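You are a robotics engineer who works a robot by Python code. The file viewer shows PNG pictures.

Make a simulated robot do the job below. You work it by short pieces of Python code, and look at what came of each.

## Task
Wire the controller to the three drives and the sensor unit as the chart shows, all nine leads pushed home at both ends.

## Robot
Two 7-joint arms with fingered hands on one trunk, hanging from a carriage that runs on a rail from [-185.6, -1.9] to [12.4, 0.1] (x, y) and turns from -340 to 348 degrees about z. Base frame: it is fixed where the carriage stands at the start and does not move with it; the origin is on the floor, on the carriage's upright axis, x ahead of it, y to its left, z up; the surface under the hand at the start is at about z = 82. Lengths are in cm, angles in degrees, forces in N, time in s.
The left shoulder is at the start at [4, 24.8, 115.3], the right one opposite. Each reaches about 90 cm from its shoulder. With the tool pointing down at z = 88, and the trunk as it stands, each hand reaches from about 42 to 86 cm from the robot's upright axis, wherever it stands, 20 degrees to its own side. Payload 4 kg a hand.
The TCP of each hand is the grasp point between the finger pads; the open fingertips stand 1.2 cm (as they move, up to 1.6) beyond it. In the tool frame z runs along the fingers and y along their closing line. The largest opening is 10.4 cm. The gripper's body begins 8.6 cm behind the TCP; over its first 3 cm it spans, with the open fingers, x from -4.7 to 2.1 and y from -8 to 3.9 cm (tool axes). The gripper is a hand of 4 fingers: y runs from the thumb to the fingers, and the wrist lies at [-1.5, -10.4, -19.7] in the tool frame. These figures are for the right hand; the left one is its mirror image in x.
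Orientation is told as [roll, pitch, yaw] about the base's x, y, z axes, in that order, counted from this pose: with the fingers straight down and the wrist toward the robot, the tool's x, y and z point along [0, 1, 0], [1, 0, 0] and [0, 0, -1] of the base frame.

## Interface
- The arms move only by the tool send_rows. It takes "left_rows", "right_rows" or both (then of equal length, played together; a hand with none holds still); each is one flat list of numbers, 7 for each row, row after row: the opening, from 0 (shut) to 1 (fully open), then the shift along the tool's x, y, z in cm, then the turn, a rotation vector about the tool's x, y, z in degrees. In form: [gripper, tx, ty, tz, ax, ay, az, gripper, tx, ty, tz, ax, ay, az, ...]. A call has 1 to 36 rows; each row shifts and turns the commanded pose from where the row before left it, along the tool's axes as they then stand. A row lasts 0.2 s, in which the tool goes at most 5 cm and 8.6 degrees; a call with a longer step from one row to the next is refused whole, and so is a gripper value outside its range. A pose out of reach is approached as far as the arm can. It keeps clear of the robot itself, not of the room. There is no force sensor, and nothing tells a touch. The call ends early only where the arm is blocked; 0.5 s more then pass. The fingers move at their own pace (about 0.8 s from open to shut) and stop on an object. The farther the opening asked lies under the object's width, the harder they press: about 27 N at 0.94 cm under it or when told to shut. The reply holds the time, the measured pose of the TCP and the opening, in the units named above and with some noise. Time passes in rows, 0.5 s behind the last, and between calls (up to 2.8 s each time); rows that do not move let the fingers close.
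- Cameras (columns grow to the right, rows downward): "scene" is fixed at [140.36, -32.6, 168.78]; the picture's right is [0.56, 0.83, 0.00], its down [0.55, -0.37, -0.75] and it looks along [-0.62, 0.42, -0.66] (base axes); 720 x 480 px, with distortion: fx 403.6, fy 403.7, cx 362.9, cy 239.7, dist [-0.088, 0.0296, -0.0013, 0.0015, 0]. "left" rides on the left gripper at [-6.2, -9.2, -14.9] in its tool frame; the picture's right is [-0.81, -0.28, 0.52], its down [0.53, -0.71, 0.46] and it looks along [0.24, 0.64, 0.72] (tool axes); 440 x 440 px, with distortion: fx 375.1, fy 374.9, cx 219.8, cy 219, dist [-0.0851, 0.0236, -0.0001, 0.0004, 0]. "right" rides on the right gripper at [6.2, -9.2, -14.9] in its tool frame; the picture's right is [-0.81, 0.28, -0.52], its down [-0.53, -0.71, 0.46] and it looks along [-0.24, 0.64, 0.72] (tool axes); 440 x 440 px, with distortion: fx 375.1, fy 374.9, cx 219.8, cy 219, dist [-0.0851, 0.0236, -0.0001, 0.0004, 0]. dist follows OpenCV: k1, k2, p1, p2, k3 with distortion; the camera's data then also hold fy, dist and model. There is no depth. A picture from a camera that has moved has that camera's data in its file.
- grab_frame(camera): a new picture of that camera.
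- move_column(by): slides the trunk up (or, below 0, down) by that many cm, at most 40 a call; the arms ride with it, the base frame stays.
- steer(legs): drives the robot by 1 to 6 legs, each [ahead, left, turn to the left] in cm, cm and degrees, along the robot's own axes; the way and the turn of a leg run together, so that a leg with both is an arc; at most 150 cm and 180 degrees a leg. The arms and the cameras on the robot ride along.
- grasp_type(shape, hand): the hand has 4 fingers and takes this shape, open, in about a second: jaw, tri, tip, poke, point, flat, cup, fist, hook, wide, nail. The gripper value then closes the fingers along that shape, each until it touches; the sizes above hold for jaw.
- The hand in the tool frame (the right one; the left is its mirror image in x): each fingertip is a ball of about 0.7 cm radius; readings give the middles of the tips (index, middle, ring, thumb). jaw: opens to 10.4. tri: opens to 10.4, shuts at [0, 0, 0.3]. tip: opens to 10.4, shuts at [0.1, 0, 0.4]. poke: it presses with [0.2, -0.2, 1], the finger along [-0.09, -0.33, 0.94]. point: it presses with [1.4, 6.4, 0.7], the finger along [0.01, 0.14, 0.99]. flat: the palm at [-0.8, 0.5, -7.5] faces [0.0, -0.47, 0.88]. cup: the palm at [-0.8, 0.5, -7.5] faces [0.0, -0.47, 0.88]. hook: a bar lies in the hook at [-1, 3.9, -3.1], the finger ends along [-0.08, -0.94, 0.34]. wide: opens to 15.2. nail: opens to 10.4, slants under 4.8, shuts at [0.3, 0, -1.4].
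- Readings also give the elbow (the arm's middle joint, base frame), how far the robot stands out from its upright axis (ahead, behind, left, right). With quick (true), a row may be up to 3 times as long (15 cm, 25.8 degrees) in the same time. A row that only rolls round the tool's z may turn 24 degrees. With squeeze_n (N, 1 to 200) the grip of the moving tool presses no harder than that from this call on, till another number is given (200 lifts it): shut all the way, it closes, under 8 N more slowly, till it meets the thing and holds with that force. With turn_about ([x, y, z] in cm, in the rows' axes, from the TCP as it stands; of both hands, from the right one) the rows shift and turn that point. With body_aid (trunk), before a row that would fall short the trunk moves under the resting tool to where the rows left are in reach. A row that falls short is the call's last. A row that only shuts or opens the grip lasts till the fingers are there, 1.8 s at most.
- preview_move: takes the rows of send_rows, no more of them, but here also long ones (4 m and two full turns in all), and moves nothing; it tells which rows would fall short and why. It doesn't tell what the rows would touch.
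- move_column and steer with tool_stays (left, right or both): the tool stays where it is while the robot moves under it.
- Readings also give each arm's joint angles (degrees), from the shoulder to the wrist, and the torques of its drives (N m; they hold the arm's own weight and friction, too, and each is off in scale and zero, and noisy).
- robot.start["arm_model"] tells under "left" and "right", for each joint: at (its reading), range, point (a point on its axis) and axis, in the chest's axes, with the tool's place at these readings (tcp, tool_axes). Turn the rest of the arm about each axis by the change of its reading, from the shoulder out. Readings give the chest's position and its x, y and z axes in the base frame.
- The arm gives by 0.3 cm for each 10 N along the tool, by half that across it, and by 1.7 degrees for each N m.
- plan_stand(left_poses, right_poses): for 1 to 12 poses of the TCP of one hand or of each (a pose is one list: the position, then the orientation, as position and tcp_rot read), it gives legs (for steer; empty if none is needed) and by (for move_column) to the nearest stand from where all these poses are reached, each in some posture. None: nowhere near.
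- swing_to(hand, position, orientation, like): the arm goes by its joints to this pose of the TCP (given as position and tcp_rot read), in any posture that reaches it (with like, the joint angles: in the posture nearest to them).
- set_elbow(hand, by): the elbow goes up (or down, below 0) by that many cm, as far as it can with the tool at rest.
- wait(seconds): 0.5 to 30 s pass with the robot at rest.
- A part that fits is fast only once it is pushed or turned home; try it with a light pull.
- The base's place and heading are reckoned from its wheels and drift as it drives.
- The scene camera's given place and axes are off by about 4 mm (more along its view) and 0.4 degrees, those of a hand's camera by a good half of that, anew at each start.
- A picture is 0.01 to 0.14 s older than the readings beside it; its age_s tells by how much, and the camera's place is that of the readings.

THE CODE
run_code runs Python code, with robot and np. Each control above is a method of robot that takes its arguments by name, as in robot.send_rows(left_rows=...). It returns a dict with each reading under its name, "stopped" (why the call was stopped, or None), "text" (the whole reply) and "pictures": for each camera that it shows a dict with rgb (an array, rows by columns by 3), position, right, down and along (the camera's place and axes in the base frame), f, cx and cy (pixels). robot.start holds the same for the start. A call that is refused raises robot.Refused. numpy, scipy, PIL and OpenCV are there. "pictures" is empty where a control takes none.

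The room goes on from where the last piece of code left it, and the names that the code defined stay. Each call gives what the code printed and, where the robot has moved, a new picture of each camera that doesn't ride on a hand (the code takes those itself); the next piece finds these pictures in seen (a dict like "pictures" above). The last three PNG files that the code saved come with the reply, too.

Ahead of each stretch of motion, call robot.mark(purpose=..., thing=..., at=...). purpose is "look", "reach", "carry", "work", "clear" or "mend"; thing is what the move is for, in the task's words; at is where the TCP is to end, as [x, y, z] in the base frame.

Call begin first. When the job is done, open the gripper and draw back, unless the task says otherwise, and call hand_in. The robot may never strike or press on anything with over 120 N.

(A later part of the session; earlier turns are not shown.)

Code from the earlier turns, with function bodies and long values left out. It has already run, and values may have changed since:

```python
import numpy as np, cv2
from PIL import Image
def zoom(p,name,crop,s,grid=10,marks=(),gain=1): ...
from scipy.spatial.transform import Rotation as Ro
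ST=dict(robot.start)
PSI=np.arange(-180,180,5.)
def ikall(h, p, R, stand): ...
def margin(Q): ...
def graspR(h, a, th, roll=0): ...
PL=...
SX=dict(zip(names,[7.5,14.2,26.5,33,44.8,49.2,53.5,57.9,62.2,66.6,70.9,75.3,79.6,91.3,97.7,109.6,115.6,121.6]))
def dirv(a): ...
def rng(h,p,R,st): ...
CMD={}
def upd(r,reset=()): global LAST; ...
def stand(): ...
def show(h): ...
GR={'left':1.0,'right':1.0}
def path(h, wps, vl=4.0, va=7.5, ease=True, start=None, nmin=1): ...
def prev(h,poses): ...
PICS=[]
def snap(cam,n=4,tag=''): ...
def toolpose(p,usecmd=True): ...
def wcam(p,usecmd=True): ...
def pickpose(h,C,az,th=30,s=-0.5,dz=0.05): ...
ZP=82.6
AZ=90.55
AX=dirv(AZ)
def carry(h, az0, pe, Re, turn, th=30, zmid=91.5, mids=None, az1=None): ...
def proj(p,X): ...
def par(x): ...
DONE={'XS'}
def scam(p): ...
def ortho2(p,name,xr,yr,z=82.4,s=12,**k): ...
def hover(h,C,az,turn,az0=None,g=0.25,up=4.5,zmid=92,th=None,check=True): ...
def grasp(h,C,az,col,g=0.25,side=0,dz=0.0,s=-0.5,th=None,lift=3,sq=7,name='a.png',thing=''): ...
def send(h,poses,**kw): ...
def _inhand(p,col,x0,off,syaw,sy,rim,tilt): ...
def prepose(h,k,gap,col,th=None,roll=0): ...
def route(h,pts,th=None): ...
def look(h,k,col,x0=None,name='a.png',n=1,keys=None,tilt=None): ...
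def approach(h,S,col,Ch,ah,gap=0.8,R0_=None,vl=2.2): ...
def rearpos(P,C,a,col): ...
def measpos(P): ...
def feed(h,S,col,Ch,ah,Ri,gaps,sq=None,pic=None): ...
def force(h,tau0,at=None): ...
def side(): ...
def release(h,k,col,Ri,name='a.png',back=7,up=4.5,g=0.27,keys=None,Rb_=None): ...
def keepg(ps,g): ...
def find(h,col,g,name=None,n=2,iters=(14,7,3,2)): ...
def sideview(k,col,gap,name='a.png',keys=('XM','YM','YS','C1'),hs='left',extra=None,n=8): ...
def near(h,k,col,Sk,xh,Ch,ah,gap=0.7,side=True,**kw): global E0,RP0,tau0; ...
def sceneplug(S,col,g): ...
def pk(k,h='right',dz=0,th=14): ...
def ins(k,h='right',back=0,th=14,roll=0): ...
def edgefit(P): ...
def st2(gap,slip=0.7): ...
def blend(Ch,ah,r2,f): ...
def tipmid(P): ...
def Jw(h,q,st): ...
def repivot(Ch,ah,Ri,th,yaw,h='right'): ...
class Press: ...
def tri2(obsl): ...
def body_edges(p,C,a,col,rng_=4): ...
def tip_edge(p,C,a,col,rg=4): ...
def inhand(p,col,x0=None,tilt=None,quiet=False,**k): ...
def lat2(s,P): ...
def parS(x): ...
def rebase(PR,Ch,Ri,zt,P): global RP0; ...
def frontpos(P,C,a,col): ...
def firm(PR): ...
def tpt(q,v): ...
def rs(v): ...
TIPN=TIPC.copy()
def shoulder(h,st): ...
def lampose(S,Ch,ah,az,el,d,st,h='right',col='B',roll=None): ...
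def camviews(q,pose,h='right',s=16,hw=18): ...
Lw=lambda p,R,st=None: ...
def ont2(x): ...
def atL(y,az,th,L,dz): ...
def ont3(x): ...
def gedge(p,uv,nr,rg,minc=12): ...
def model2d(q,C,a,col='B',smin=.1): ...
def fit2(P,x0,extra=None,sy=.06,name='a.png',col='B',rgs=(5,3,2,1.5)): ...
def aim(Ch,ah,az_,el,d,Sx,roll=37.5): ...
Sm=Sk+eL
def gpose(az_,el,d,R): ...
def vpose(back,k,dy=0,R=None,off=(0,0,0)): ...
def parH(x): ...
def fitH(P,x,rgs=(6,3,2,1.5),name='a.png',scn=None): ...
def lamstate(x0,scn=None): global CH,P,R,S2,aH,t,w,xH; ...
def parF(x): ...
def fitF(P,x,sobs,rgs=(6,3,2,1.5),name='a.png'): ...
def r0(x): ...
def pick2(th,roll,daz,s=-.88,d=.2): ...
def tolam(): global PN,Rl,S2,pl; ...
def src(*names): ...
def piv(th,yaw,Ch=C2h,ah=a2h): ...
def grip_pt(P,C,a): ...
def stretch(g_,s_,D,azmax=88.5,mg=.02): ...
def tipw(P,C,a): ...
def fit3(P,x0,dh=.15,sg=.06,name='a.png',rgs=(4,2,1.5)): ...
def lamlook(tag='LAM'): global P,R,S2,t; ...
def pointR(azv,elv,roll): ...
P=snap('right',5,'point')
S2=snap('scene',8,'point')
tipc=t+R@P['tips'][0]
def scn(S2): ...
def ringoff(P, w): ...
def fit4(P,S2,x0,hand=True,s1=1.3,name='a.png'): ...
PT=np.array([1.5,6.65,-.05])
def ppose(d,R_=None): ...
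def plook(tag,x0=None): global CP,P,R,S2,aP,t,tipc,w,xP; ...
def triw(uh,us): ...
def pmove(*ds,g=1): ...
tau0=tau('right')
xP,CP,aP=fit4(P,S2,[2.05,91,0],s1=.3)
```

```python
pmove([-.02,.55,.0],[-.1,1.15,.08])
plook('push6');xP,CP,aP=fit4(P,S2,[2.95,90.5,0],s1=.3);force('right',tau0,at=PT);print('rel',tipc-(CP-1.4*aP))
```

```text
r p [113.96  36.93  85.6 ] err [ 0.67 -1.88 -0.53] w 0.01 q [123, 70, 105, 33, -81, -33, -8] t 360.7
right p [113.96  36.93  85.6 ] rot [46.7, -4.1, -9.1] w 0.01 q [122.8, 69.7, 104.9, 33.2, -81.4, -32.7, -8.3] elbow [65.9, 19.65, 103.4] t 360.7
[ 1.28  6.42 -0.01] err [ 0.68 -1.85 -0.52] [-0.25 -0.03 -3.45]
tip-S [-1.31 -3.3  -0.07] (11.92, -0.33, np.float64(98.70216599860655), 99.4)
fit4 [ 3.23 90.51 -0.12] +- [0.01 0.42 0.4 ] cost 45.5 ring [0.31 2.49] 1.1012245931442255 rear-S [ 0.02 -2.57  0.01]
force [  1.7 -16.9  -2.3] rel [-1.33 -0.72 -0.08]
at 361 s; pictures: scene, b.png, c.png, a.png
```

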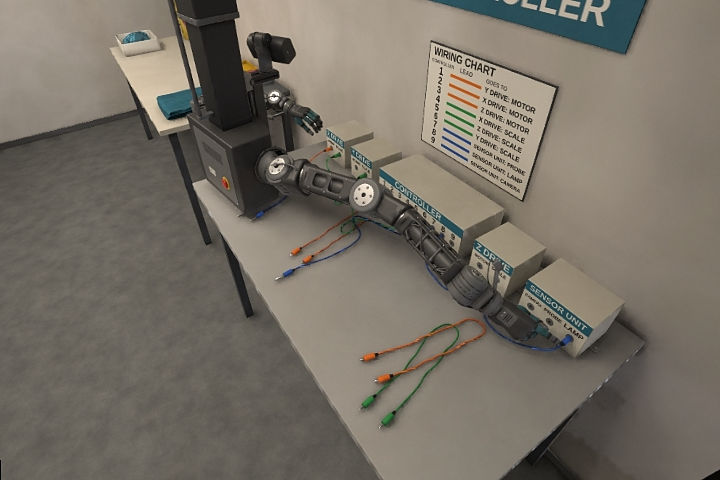

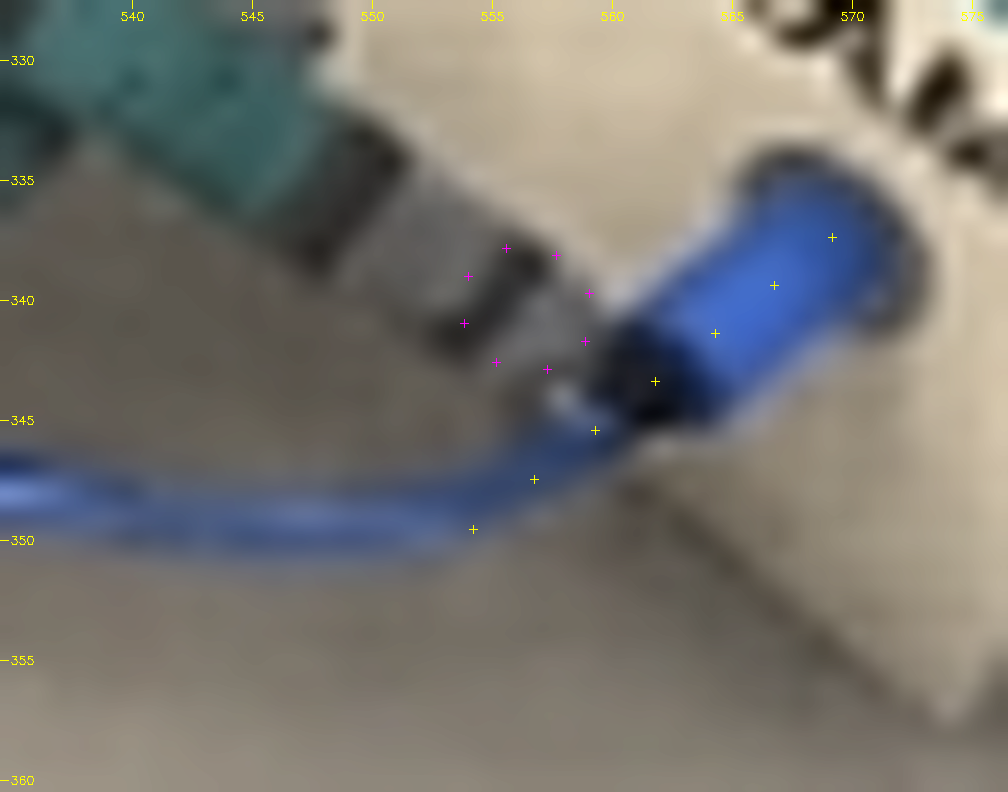

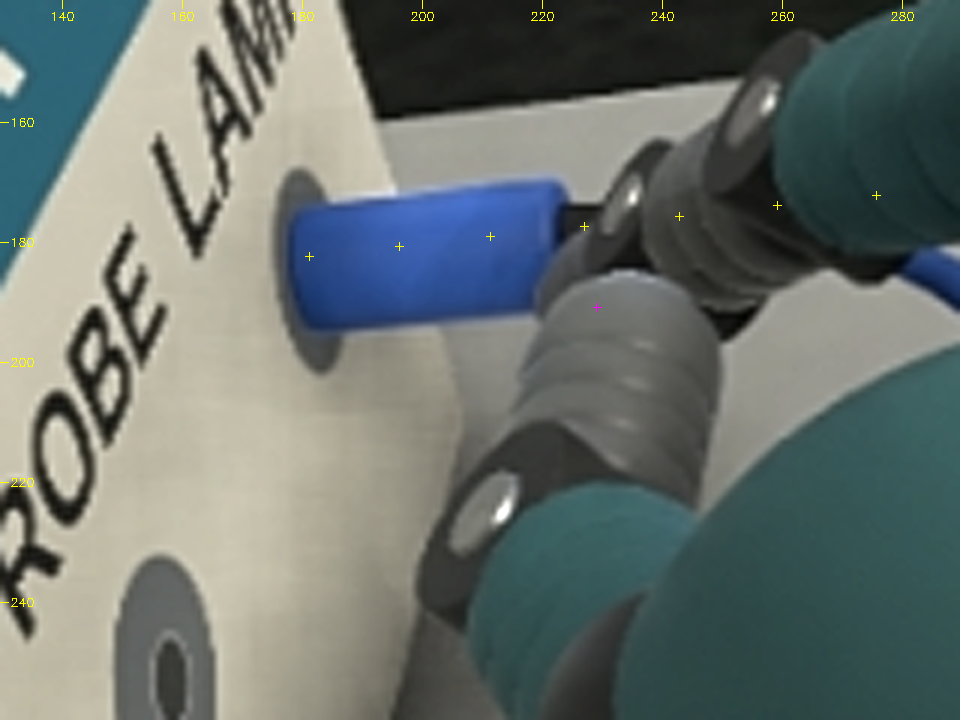

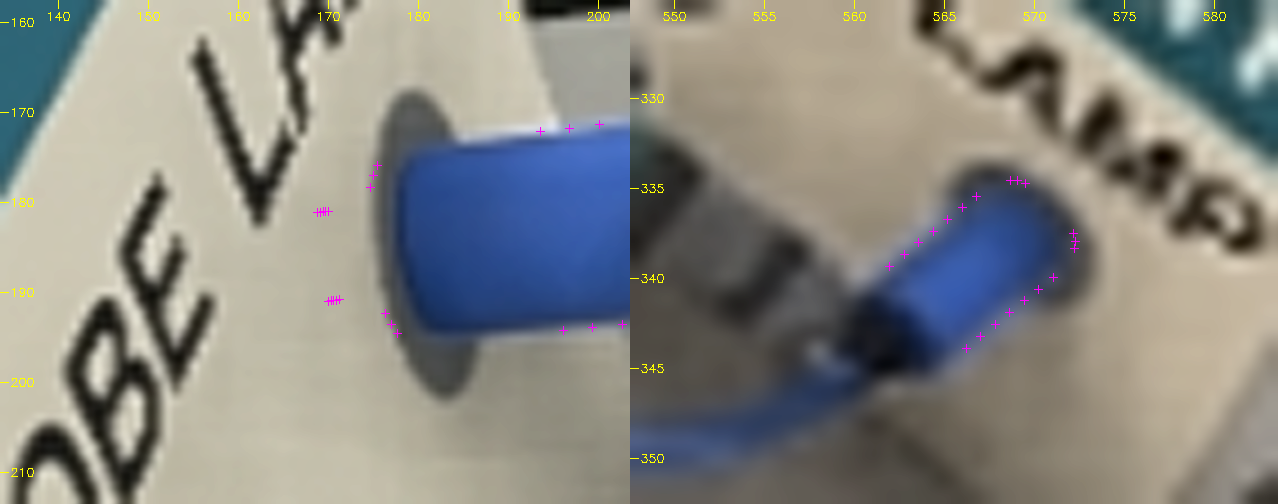

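```python
p0,R0_=CMD['right']
pe=p0+[-5,-7,8]
robot.mark(purpose='clear',thing='blue lead 8 at LAMP',at=pe.tolist())
ps=path('right',[(p0+[.1,-2.0,-.3],R0_,1),(p0+[-.6,-3.6,1.0],R0_,1),(pe,R0_,1)],vl=2.5)
send('right',ps);DONE.add('LAM')
P=snap('right',4,'LAM done');S2=snap('scene',8,'LAM done');w=wcam(P,False);t,R=toolpose(P,False);print(t-CMD['right'][0],np.degrees(Ro.from_matrix(R@CMD['right'][1].T).as_rotvec()))
c=proj(w,Sm-1.5*AX).astype(int);q=scn(S2)
A=zoom(P,None,(c[0]-40,c[1]-30,c[0]+40,c[1]+30),8,grid=10,gain=1.3,marks=proj(w,[Sm,Sm-2.8*AX]));B=zoom(S2,None,(548,325,580,355),16,grid=5,gain=1.4,marks=proj(q,[Sm,Sm-2.8*AX]))
Image.fromarray(np.hstack([A,B])).save('a.png')
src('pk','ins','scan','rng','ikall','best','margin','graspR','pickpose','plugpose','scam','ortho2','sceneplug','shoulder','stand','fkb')
```

```text
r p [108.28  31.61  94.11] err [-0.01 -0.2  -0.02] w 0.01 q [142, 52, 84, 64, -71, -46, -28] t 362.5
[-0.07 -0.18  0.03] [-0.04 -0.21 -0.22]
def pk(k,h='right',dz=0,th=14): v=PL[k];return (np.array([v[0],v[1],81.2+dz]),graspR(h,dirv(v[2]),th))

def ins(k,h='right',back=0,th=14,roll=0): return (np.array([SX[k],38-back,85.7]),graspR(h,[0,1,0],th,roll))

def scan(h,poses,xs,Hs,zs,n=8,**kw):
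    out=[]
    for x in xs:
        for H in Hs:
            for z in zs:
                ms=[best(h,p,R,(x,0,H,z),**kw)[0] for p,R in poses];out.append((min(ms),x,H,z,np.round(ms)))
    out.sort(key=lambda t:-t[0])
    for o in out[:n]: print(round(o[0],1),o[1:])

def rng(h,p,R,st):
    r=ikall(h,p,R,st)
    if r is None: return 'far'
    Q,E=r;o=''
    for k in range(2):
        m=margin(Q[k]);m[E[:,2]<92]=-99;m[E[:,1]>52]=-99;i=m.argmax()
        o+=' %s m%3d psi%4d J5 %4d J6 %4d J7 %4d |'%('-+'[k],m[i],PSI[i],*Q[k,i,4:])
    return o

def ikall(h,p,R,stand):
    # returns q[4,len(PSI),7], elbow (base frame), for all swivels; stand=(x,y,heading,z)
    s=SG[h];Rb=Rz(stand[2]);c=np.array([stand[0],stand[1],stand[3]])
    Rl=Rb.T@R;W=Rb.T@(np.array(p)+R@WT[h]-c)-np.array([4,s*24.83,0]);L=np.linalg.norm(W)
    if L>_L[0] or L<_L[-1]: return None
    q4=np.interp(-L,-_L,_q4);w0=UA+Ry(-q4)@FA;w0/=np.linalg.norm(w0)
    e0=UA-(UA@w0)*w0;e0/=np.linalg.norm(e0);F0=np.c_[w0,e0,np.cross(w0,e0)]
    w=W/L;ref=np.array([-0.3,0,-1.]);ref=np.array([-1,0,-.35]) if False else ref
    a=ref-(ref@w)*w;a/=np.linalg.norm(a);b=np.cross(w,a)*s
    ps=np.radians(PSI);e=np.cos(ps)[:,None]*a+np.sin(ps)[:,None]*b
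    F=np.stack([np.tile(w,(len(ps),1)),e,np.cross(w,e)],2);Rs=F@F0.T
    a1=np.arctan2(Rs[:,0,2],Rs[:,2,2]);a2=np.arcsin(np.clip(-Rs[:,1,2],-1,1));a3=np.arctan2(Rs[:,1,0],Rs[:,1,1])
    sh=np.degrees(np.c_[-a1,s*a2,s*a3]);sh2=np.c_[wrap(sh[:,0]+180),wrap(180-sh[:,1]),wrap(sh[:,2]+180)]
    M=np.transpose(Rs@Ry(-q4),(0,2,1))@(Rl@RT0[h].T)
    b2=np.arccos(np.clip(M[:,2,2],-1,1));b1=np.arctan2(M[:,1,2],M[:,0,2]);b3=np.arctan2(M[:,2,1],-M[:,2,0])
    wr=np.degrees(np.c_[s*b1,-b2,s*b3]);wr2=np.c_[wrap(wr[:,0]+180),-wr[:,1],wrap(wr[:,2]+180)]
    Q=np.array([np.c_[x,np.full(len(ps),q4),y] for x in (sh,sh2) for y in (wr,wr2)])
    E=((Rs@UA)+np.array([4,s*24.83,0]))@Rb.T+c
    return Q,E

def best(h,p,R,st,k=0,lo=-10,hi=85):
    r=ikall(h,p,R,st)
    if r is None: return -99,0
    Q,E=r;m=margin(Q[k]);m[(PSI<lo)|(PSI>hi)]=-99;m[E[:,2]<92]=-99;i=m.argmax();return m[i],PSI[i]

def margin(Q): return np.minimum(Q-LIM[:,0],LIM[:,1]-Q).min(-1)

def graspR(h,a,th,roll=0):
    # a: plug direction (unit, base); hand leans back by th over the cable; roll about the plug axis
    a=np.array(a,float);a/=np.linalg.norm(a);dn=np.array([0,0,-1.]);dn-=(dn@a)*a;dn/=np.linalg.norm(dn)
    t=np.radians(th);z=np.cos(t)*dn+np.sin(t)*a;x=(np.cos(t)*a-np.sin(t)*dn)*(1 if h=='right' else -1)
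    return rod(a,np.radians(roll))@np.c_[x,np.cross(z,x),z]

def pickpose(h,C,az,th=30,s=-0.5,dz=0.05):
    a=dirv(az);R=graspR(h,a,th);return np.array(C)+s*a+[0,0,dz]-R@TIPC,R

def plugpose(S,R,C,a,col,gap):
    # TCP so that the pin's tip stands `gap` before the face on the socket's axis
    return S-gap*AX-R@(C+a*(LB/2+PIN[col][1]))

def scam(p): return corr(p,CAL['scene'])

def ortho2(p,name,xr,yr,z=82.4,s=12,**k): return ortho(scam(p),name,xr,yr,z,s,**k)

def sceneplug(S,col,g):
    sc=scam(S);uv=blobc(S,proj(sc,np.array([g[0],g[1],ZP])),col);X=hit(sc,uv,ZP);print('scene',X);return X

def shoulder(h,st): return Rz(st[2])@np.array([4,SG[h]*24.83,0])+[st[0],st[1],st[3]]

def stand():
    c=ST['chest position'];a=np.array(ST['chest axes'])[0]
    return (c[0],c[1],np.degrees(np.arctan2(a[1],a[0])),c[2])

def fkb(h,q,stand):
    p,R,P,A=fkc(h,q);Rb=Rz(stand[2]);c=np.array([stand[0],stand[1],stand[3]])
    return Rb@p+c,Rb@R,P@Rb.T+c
at 363 s; pictures: scene, a.png
```

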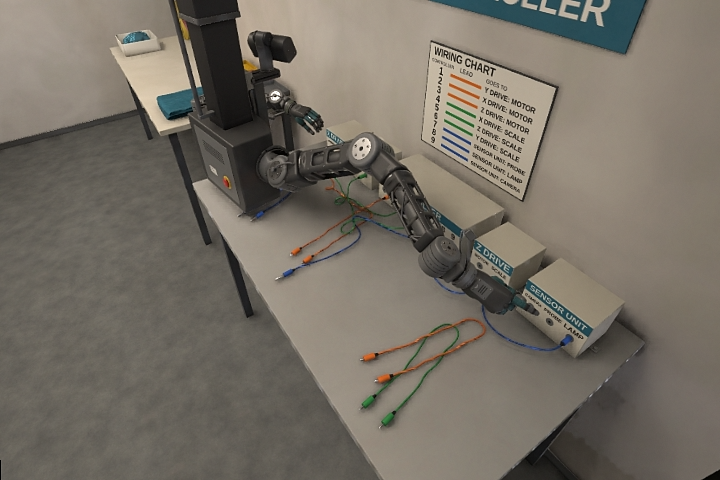

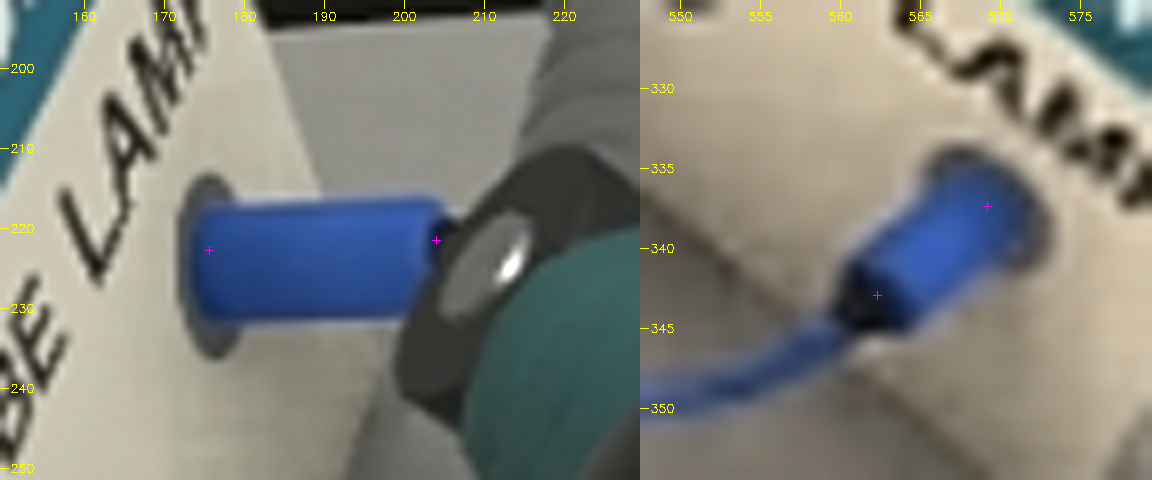

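```python
TIPC=TIPN
PL['BB2']=(59.3,-5.7,-85);SX['PRO']=115.65;SX['CAM']=109.6
for H in (98.7,85,70):
    for z in (112,120,128,136):
        print(H,z,rng('right',*pk('BB2'),(12.2,.1,H,z)))
print()
for k in ('PRO','CAM'):
  for H in (98.7,90,80,70):
    for z in (105,113,120,128):
        o=''
        for roll in (0,-15,-30):
            p,R=ins(k,roll=roll);p=np.array([SX[k],38.3,86.9+.47])-R@TIPN;st=(12.2,.1,H,z);o+=' | roll %d L %.1f'%(roll,Lw(p,R,st))
        print(k,H,z,o)
```

```text
98.7 112  - m 16 psi-150 J5 -146 J6  -50 J7  140 | + m 16 psi-160 J5   21 J6   46 J7  -29 |
98.7 120  - m 23 psi-150 J5 -137 J6  -45 J7  139 | + m 23 psi-160 J5   29 J6   40 J7  -30 |
98.7 128  - m 19 psi-160 J5 -144 J6  -37 J7  149 | + m 33 psi-165 J5   28 J6   35 J7  -25 |
98.7 136  - m 11 psi -65 J5  -60 J6 -101 J7  139 | + m 11 psi -65 J5  119 J6  101 J7  -40 |
85 112  - m 13 psi-155 J5 -145 J6  -51 J7  148 | + m 13 psi-180 J5    3 J6   44 J7   -3 |
85 120  - m 20 psi-155 J5 -137 J6  -46 J7  147 | + m 20 psi-180 J5    7 J6   36 J7   -3 |
85 128  - m 20 psi -90 J5  -82 J6  -92 J7  131 | + m 25 psi 170 J5   -6 J6   32 J7   10 |
85 136  - m 19 psi -80 J5  -68 J6  -95 J7  142 | + m 19 psi -80 J5  111 J6   95 J7  -37 |
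70 112  - m 15 psi-150 J5 -139 J6  -59 J7  153 | + m 15 psi-180 J5    8 J6   48 J7    2 |
70 120  - m 21 psi-120 J5 -108 J6  -75 J7  138 | + m 21 psi-120 J5   71 J6   75 J7  -41 |
70 128  - m 19 psi-110 J5  -95 J6  -80 J7  140 | + m 19 psi-110 J5   84 J6   80 J7  -39 |
70 136  - m 45 psi 120 J5  113 J6  -54 J7 -122 | + m 45 psi 120 J5  -66 J6   54 J7   57 |

PRO 98.7 105  | roll 0 L 73.3 | roll -15 L 69.5 | roll -30 L 66.9
PRO 98.7 113  | roll 0 L 73.8 | roll -15 L 70.4 | roll -30 L 68.3
PRO 98.7 120  | roll 0 L 74.9 | roll -15 L 71.9 | roll -30 L 70.3
PRO 98.7 128  | roll 0 L 76.9 | roll -15 L 74.3 | roll -30 L 73.3
PRO 90 105  | roll 0 L 73.8 | roll -15 L 70.1 | roll -30 L 67.6
PRO 90 113  | roll 0 L 74.3 | roll -15 L 70.9 | roll -30 L 68.9
PRO 90 120  | roll 0 L 75.4 | roll -15 L 72.4 | roll -30 L 70.9
PRO 90 128  | roll 0 L 77.4 | roll -15 L 74.9 | roll -30 L 73.8
PRO 80 105  | roll 0 L 75.3 | roll -15 L 71.7 | roll -30 L 69.2
PRO 80 113  | roll 0 L 75.7 | roll -15 L 72.5 | roll -30 L 70.6
PRO 80 120  | roll 0 L 76.8 | roll -15 L 73.9 | roll -30 L 72.5
PRO 80 128  | roll 0 L 78.8 | roll -15 L 76.3 | roll -30 L 75.4
PRO 70 105  | roll 0 L 77.7 | roll -15 L 74.1 | roll -30 L 71.8
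PRO 70 113  | roll 0 L 78.1 | roll -15 L 74.9 | roll -30 L 73.1
PRO 70 120  | roll 0 L 79.2 | roll -15 L 76.3 | roll -30 L 74.9
PRO 70 128  | roll 0 L 81.1 | roll -15 L 78.7 | roll -30 L 77.7
CAM 98.7 105  | roll 0 L 67.6 | roll -15 L 63.9 | roll -30 L 61.4
CAM 98.7 113  | roll 0 L 68.1 | roll -15 L 64.8 | roll -30 L 62.9
CAM 98.7 120  | roll 0 L 69.3 | roll -15 L 66.4 | roll -30 L 65.0
CAM 98.7 128  | roll 0 L 71.5 | roll -15 L 69.1 | roll -30 L 68.2
CAM 90 105  | roll 0 L 68.2 | roll -15 L 64.6 | roll -30 L 62.2
CAM 90 113  | roll 0 L 68.7 | roll -15 L 65.5 | roll -30 L 63.7
CAM 90 120  | roll 0 L 69.9 | roll -15 L 67.1 | roll -30 L 65.8
CAM 90 128  | roll 0 L 72.1 | roll -15 L 69.7 | roll -30 L 68.9
CAM 80 105  | roll 0 L 69.9 | roll -15 L 66.3 | roll -30 L 64.0
CAM 80 113  | roll 0 L 70.4 | roll -15 L 67.2 | roll -30 L 65.4
CAM 80 120  | roll 0 L 71.5 | roll -15 L 68.8 | roll -30 L 67.5
CAM 80 128  | roll 0 L 73.7 | roll -15 L 71.4 | roll -30 L 70.6
CAM 70 105  | roll 0 L 72.4 | roll -15 L 69.0 | roll -30 L 66.7
CAM 70 113  | roll 0 L 72.9 | roll -15 L 69.8 | roll -30 L 68.1
CAM 70 120  | roll 0 L 74.0 | roll -15 L 71.3 | roll -30 L 70.0
CAM 70 128  | roll 0 L 76.0 | roll -15 L 73.8 | roll -30 L 73.0
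at 363 s; pictures: none, as the robot has not moved
```

```python
for z in (104,108,112,116):
    o=''
    for roll in (-35,-45,-55):
        R=graspR('right',AX,14,roll);p=np.array([115.65,39.3,86.9])-.47*R[:,2]-R@TIPN;o+=' | roll %d L %.1f'%(roll,Lw(p,R,(12.2,.1,98.7,z)))
    print(z,o)
def dp(h,poses,st,q0=None,minel=92):
    # cheapest continuous joint path with good margins
    prevc=None;Qs=[];B=[]
    for i,(p,R) in enumerate(poses):
        r=ikall(h,p,R,st)
        if r is None: print('far at',i);return None
        Q,E=r;m=margin(Q);m[:,E[:,2]<minel]=-99;m[:,E[:,1]>52]=-99;Q=Q.reshape(-1,7);m=m.ravel();c=np.where(m<2,1e4,60/(np.maximum(m,2)))
        if prevc is None: prevc=c+(0 if q0 is None else (((Q-q0)/20)**2).sum(1));B.append(None)
        else:
            D=(((Q[:,None]-Qs[-1][None])/20)**2).sum(2)+prevc[None];B.append(D.argmin(1));prevc=D.min(1)+c
        Qs.append(Q)
    j=prevc.argmin();out=[];tot=prevc[j]
    for i in range(len(poses)-1,-1,-1): out.append(np.r_[Qs[i][j],PSI[j%len(PSI)],margin(Qs[i][j])]);j=B[i][j] if B[i] is not None else 0
    return np.array(out[::-1]),tot
def turnpath(p0,az0,p1,az1,roll1=0,n=16,mid=(0,0,8),roll0=0,h='right'):
    out=[]
    for f in np.linspace(0,1,n):
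        out.append((np.array(p0)*(1-f)+np.array(p1)*f+np.array(mid)*np.sin(np.pi*f),graspR(h,dirv(az0+(az1-az0)*f),14,roll0*(1-f)**2+roll1*f**2)))
    return out
for z in (112,120):
  for az1 in (90.5,90.5-360):
    r=dp('right',turnpath([59.3,-5.5,81.3],-85,[116,33,86],az1,-45),(12.2,.1,98.7,z if z==112 else 112) if False else (12.2,.1,98.7,z)) if z==112 else dp('right',turnpath([59.3,-5.5,81.3],-85,[100,25,90],az1,-45),(12.2,.1,98.7,z))
    print(z,az1,r[1]);print(np.round(r[0][::3]).astype(int))
```

```text
104  | roll -35 L 66.4 | roll -45 L 65.8 | roll -55 L 66.0
108  | roll -35 L 67.0 | roll -45 L 66.6 | roll -55 L 67.0
112  | roll -35 L 67.9 | roll -45 L 67.7 | roll -55 L 68.3
116  | roll -35 L 68.9 | roll -45 L 68.9 | roll -55 L 69.7
112 90.5 38.823218253492136
[[  67   35  118  127 -106  -90  112  -95   17]
 [  74   25  100  118 -115  -85   99  -95   26]
 [  72   22   91  105 -116  -77   83  -90   38]
 [  60   24   86   92 -101  -66   62  -75   47]
 [  45   30   86   79  -73  -44   42  -60   53]
 [  15   49   80   42  -27  -10   29  -25   40]]
112 -269.5 75.82009034707676
[[ -30  131  -96  127   22   47  -29 -160   16]
 [ -25  128 -104  101   35   84    0 -160   19]
 [   6  124 -116   77   44   92   45 -180   23]
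 [  27  124 -118   68   55   71   74  160   23]
 [  75  129 -111   70   31   15   88  105   18]
 [ 156  119 -134   42  -32  -24  103   45   13]]
120 90.5 46.06774044475228
[[  94   52  123  120   61   59  -53 -130   24]
 [  91   30  113  121   57   60  -70 -120   23]
 [  95   20  108  118   48   48  -85 -120   26]
 [  94   15  109  115   45   26 -103 -120   29]
 [  98   23  117  111   38  -13 -116 -130   30]
 [  66   29  122   94   31  -45  -98 -105   25]]
120 -269.5 67.5897756273356
[[ -29  118  -90  120   22   39  -24 -165   24]
 [ -19  121 -104  104   34   72   -1 -165   26]
 [  -2  121 -118   90   51   87   29 -170   26]
 [  -1  120 -119   91   81   84   48 -170   27]
 [  24  127 -116  101  112   54   36  160   20]
 [ 103  134 -130   94  155   55  -50   85    9]]
at 363 s; pictures: none, as the robot has not moved
```

```python
r=dp('right',turnpath([59.3,-5.5,81.3],-85,[116,33,86],90.5,-42),(12.2,.1,98.7,107.5));print(r[1]);print(np.round(r[0][::3]).astype(int))
assert r[0][:,-1].min()>8
robot.mark(purpose='reach',thing='blue lead 7, second plug',at=[59.3,-5.5,84])
r=robot.move_column(by=8,tool_stays='left');upd(r,['left','right']);print(stand());show('right');show('left')
r=robot.grasp_type(shape='nail',hand='right');upd(r);GR['right']=1
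S2=snap('scene',8,'before BB2')
ortho2(S2,'a.png',(35,125),(-15,42),s=14)
Image.fromarray(S2['rgb']).resize((1440,960),Image.BICUBIC).save('b.png')
```

```text
38.042039612665036
[[ 120   44   92  130   42   63  -51 -135   14]
 [ 117   28   93  120   31   64  -60 -135   24]
 [ 116   24   95  106   20   57  -73 -135   38]
 [ 114   27   99   93   12   39  -87 -135   48]
 [ 108   36  105   81   -3   10  -89 -135   42]
 [  75   55  115   49   12  -19  -98 -115   32]]
(11.99, 0.02, np.float64(98.74267743577892), 107.57)
right p [108.22  31.75 102.18] rot [46.9, -4.2, -6.0] w 0.01 q [142.6, 51.8, 84.2, 63.9, -71.8, -45.8, -26.9] elbow [61.32, 22.26, 121.67] t 364.4
left p [-5.75 39.34 88.43] rot [20.7, -34.9, 6.3] w 4.09 q [32.0, 75.1, -44.9, 128.8, -46.8, 30.6, 98.0] elbow [-44.64, 2.97, 99.62] t 364.4
at 365 s; pictures: scene, a.png, b.png
```

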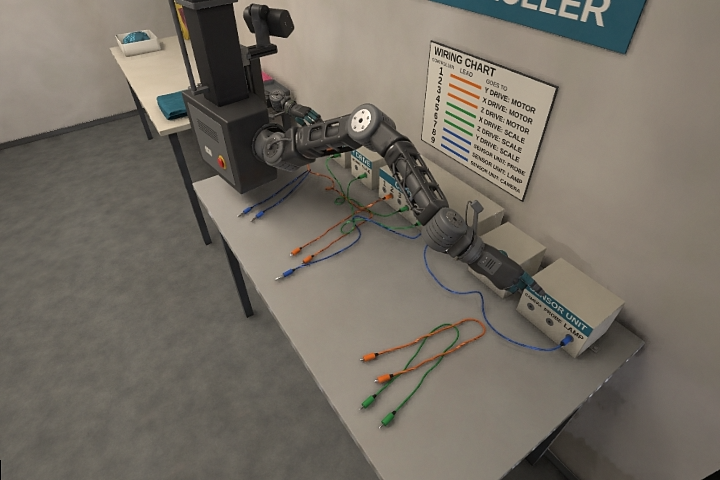

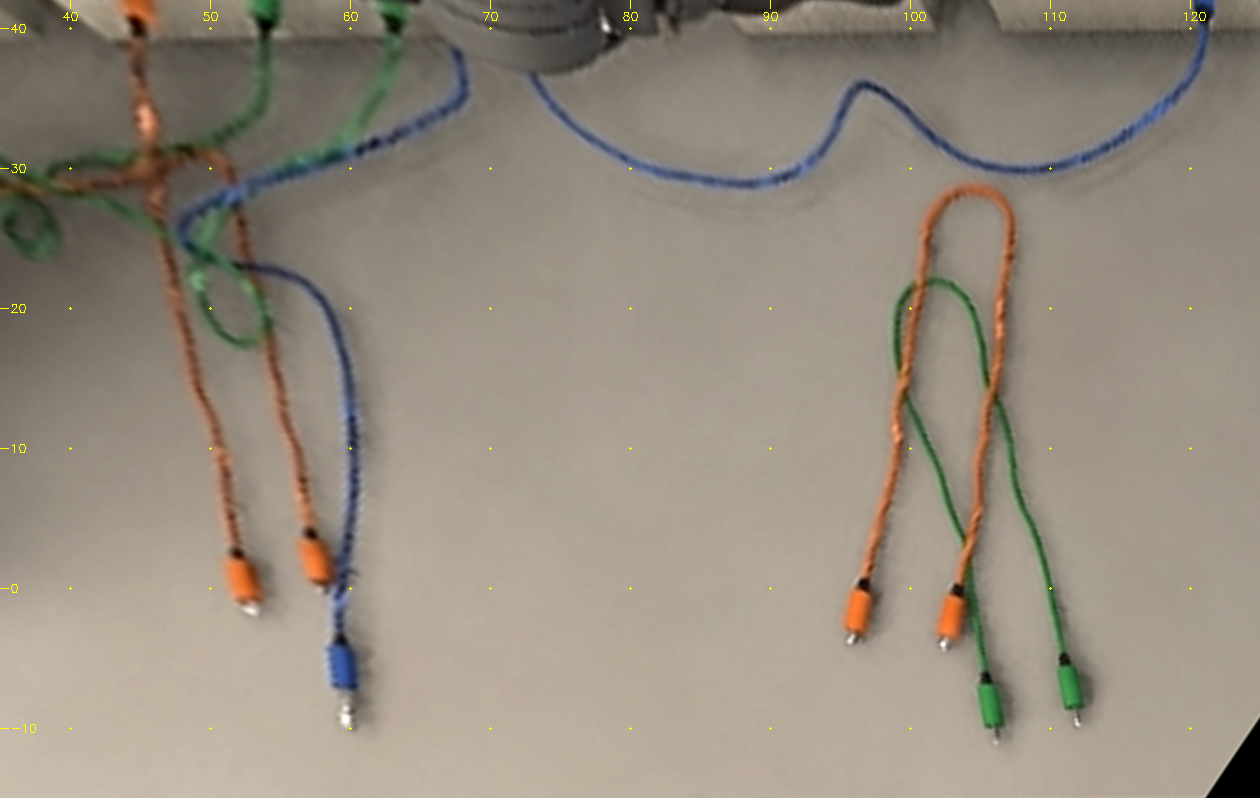

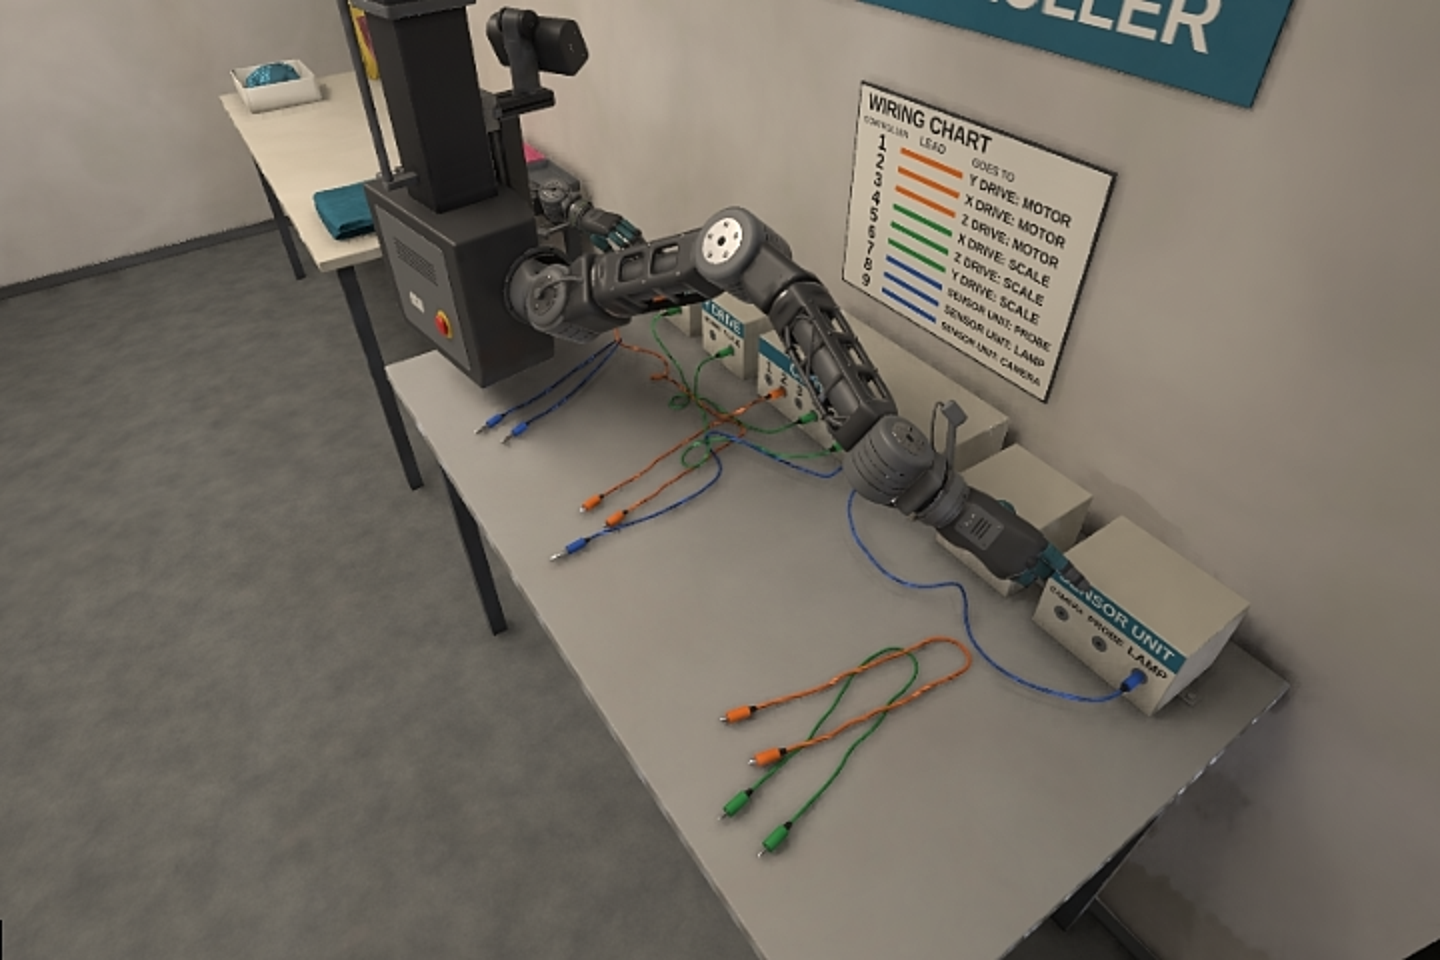

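```python
S2=snap('scene',24,'tangle');PLf=snap('left',8,'tangle')
zoom(S2,'a.png',(325,195,425,255),13,grid=10,gain=1.7)
wl=wcam(PLf);print(proj(wl,np.array([[50,24,83.]])))
zoom(PLf,'b.png',(0,0,440,440),2,grid=40,gain=1.3,marks=proj(wl,np.array([[50,24,83.]])))
for i,Q in enumerate(PICS):
    if Q['cam']=='right' and i>len(PICS)-260:
        w_=wcam(Q);X=np.array([50,24,83.]);u=proj(w_,X);dz=(X-w_['position'])@w_['along']
        if dz>0 and 0<u[0]<440 and 0<u[1]<440: print(i,Q['tag'],np.round(u),round(dz))
print(len(PICS))
```

```text
[[401.79  16.11]]
13 far XS [341.  79.] 44
23 far XS 2 [343.  68.] 43
25 far XS 3 [343.  68.] 43
26 far XS 3 [343.  68.] 43
27 near XS [352.  87.] 44
28 in XS [354.  89.] 45
31 near XS 3 [344.  82.] 44
33 near XS 4 [377. 102.] 44
41 XS done [335. 106.] 46
67 before C2 [339. 362.] 20
68 near C2 [392. 376.] 22
70 feed [412. 382.] 22
72 feed [420. 384.] 22
73 feed [433. 389.] 22
77 feed [420. 385.] 22
78 C2 done [301. 379.] 24
82 before XM [357.  54.] 47
83 near XM [367.  64.] 48
85 feed [378.  69.] 48
86 feed [388.  77.] 48
88 feed [378.  69.] 48
89 XM done [337.  79.] 50
91 over plug [268.  57.] 37
92 lift [266.  52.] 36
115 over plug [380.  88.] 40
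116 lift [390.  95.] 40
117 before YS [347. 176.] 31
118 near YS [357. 186.] 33
120 feed [358. 189.] 33
122 feed [387. 206.] 33
124 feed [389. 207.] 34
125 feed [379. 198.] 33
127 YS done [318. 204.] 34
130 hand [318. 204.] 34
250
at 365 s; pictures: a.png, b.png
```

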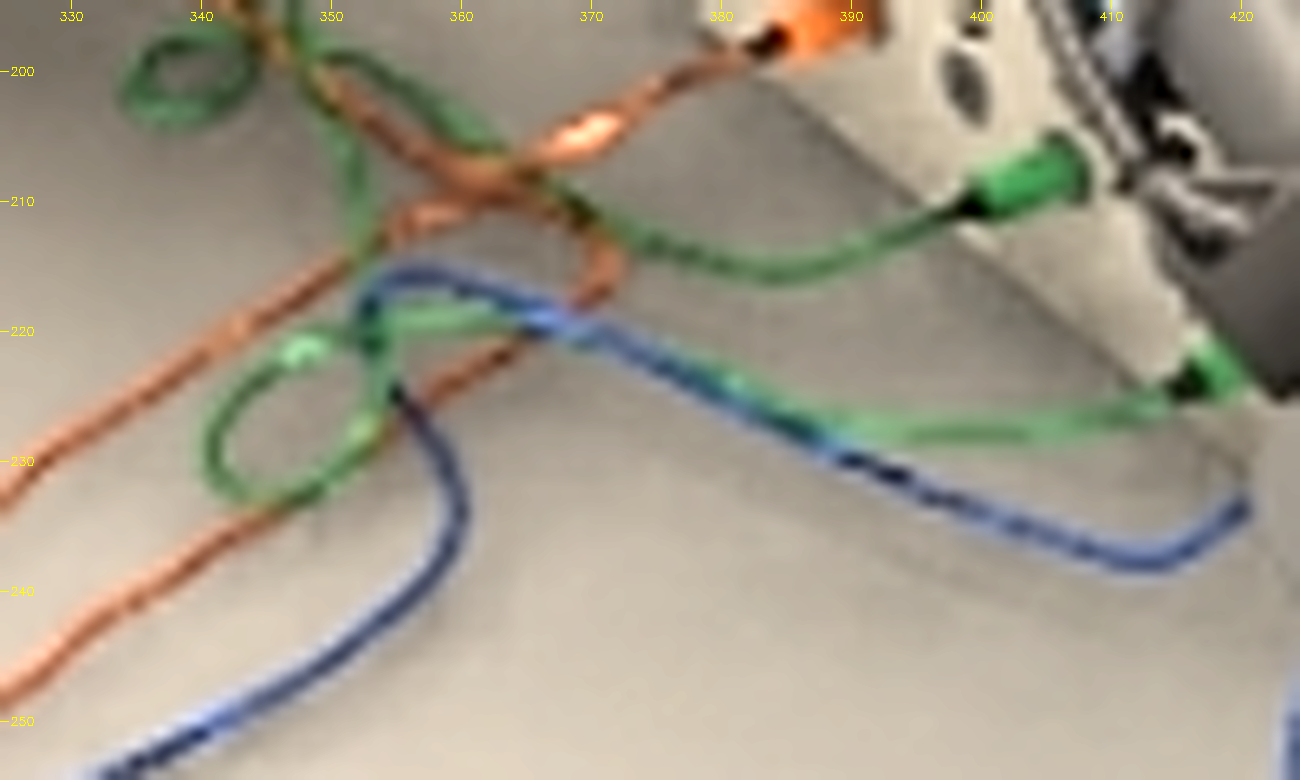

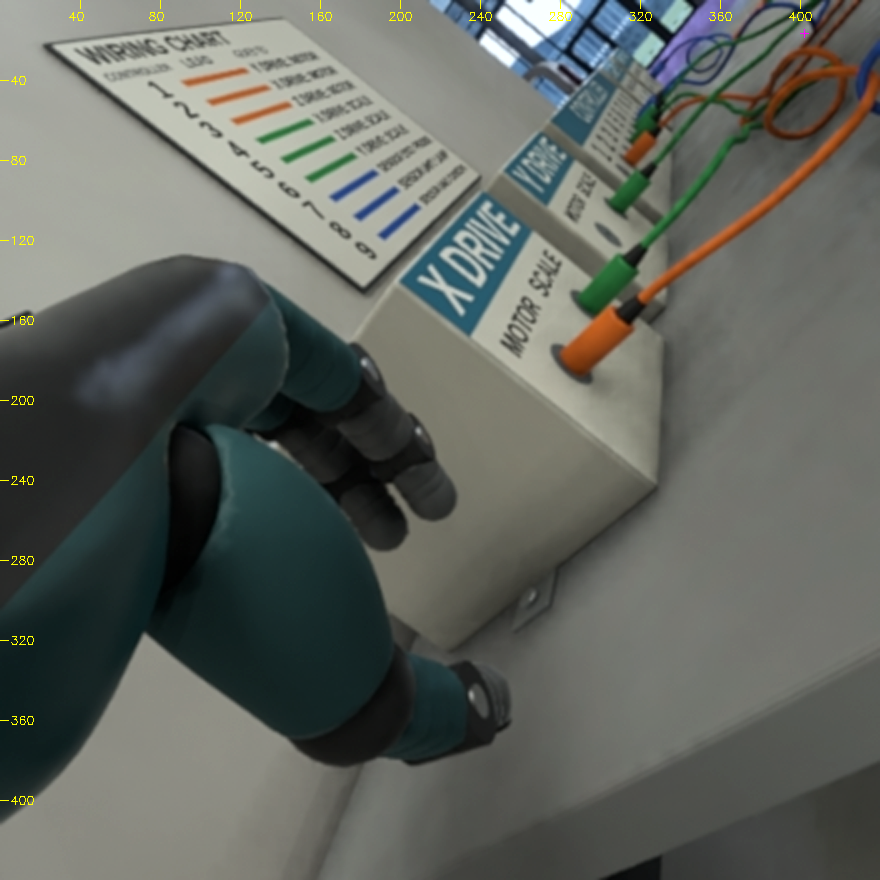

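```python
TH=14
X=sceneplug(S2,'B',[59.3,-5.7])
pp,Rg=pickpose('right',[X[0],X[1],ZP],-85,th=14,s=-0.5,dz=0);pe=pp+[0,0,3]
w_=carry('right',AZ,pe,Rg,-1,th=14,az1=-85,zmid=96);w_=[(p,R,.23) for p,R,_ in w_];ps=path('right',w_)
print(np.round([p for p,_,_ in w_],1))
r=dp('right',[(p,R) for p,R,_ in ps[::2]],stand(),q0=np.array(ST['right_joint angles']));print(r[1]);print(np.round(r[0][::2]).astype(int))
back=carry('right',-85,np.array([114,30,88.]),graspR('right',AX,14,-42),+1,th=14,az1=AZ,zmid=92) if False else []
print(prev('right',ps+[(pp,Rg,.23)]))
```

```text
scene [59.55 -5.64 82.56]
[[100.8  26.1 100.5]
 [ 89.9  17.8  97.7]
 [ 77.8   8.6  94.1]
 [ 66.9   0.4  89.7]
 [ 59.5  -5.3  84.1]]
46.22344810530317
[[ 129   49   83   69  -62  -50  -23 -140   41]
 [ 103   31   83   94  -65  -43    7 -115   50]
 [  84   20   80  109  -89  -52   48  -95   35]
 [  78   14   80  119 -109  -65   73  -90   25]
 [  76   15   84  126 -119  -78   88  -90   18]
 [  72   24   93  130 -119  -89   97  -90   14]
 [  73   37  104  130 -117  -93  107  -95   14]]
preview: 26 every row is in reach
True
at 365 s; pictures: scene
```

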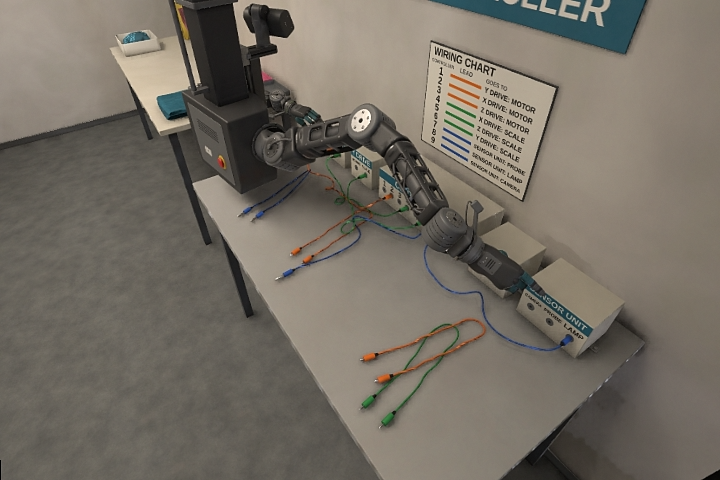

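```python
robot.mark(purpose='reach',thing='blue lead 7, second plug',at=pe.tolist())
send('right',ps[:15]);el=np.array(ST['right_elbow']);print(el)
if el[2]>104:
    send('right',ps[15:]);show('right')
    C_,az,n=find('right','B',[X[0],X[1],-85],'b.png')
```

```text
r p [77.63  8.26 93.92] err [ 0.08 -0.2  -0.1 ] w 2.27 q [91, 12, 85, 123, -127, -60, 89] t 368.8
[ 41.1   39.94 107.98]
r p [59.47 -5.34 84.05] err [ 0.02 -0.06 -0.1 ] w 2.27 q [91, 40, 98, 130, -124, -81, 114] t 371.2
right p [59.47 -5.34 84.05] rot [14.1, 0.3, -175.2] w 2.27 q [91.1, 40.3, 98.1, 130.1, -124.3, -81.2, 113.6] elbow [55.58, 33.9, 107.58] t 371.2
plug [ 59.35  -5.47 -84.49] n 40 mad 0.09 mean 0.01
at 371 s; pictures: scene, b.png
```

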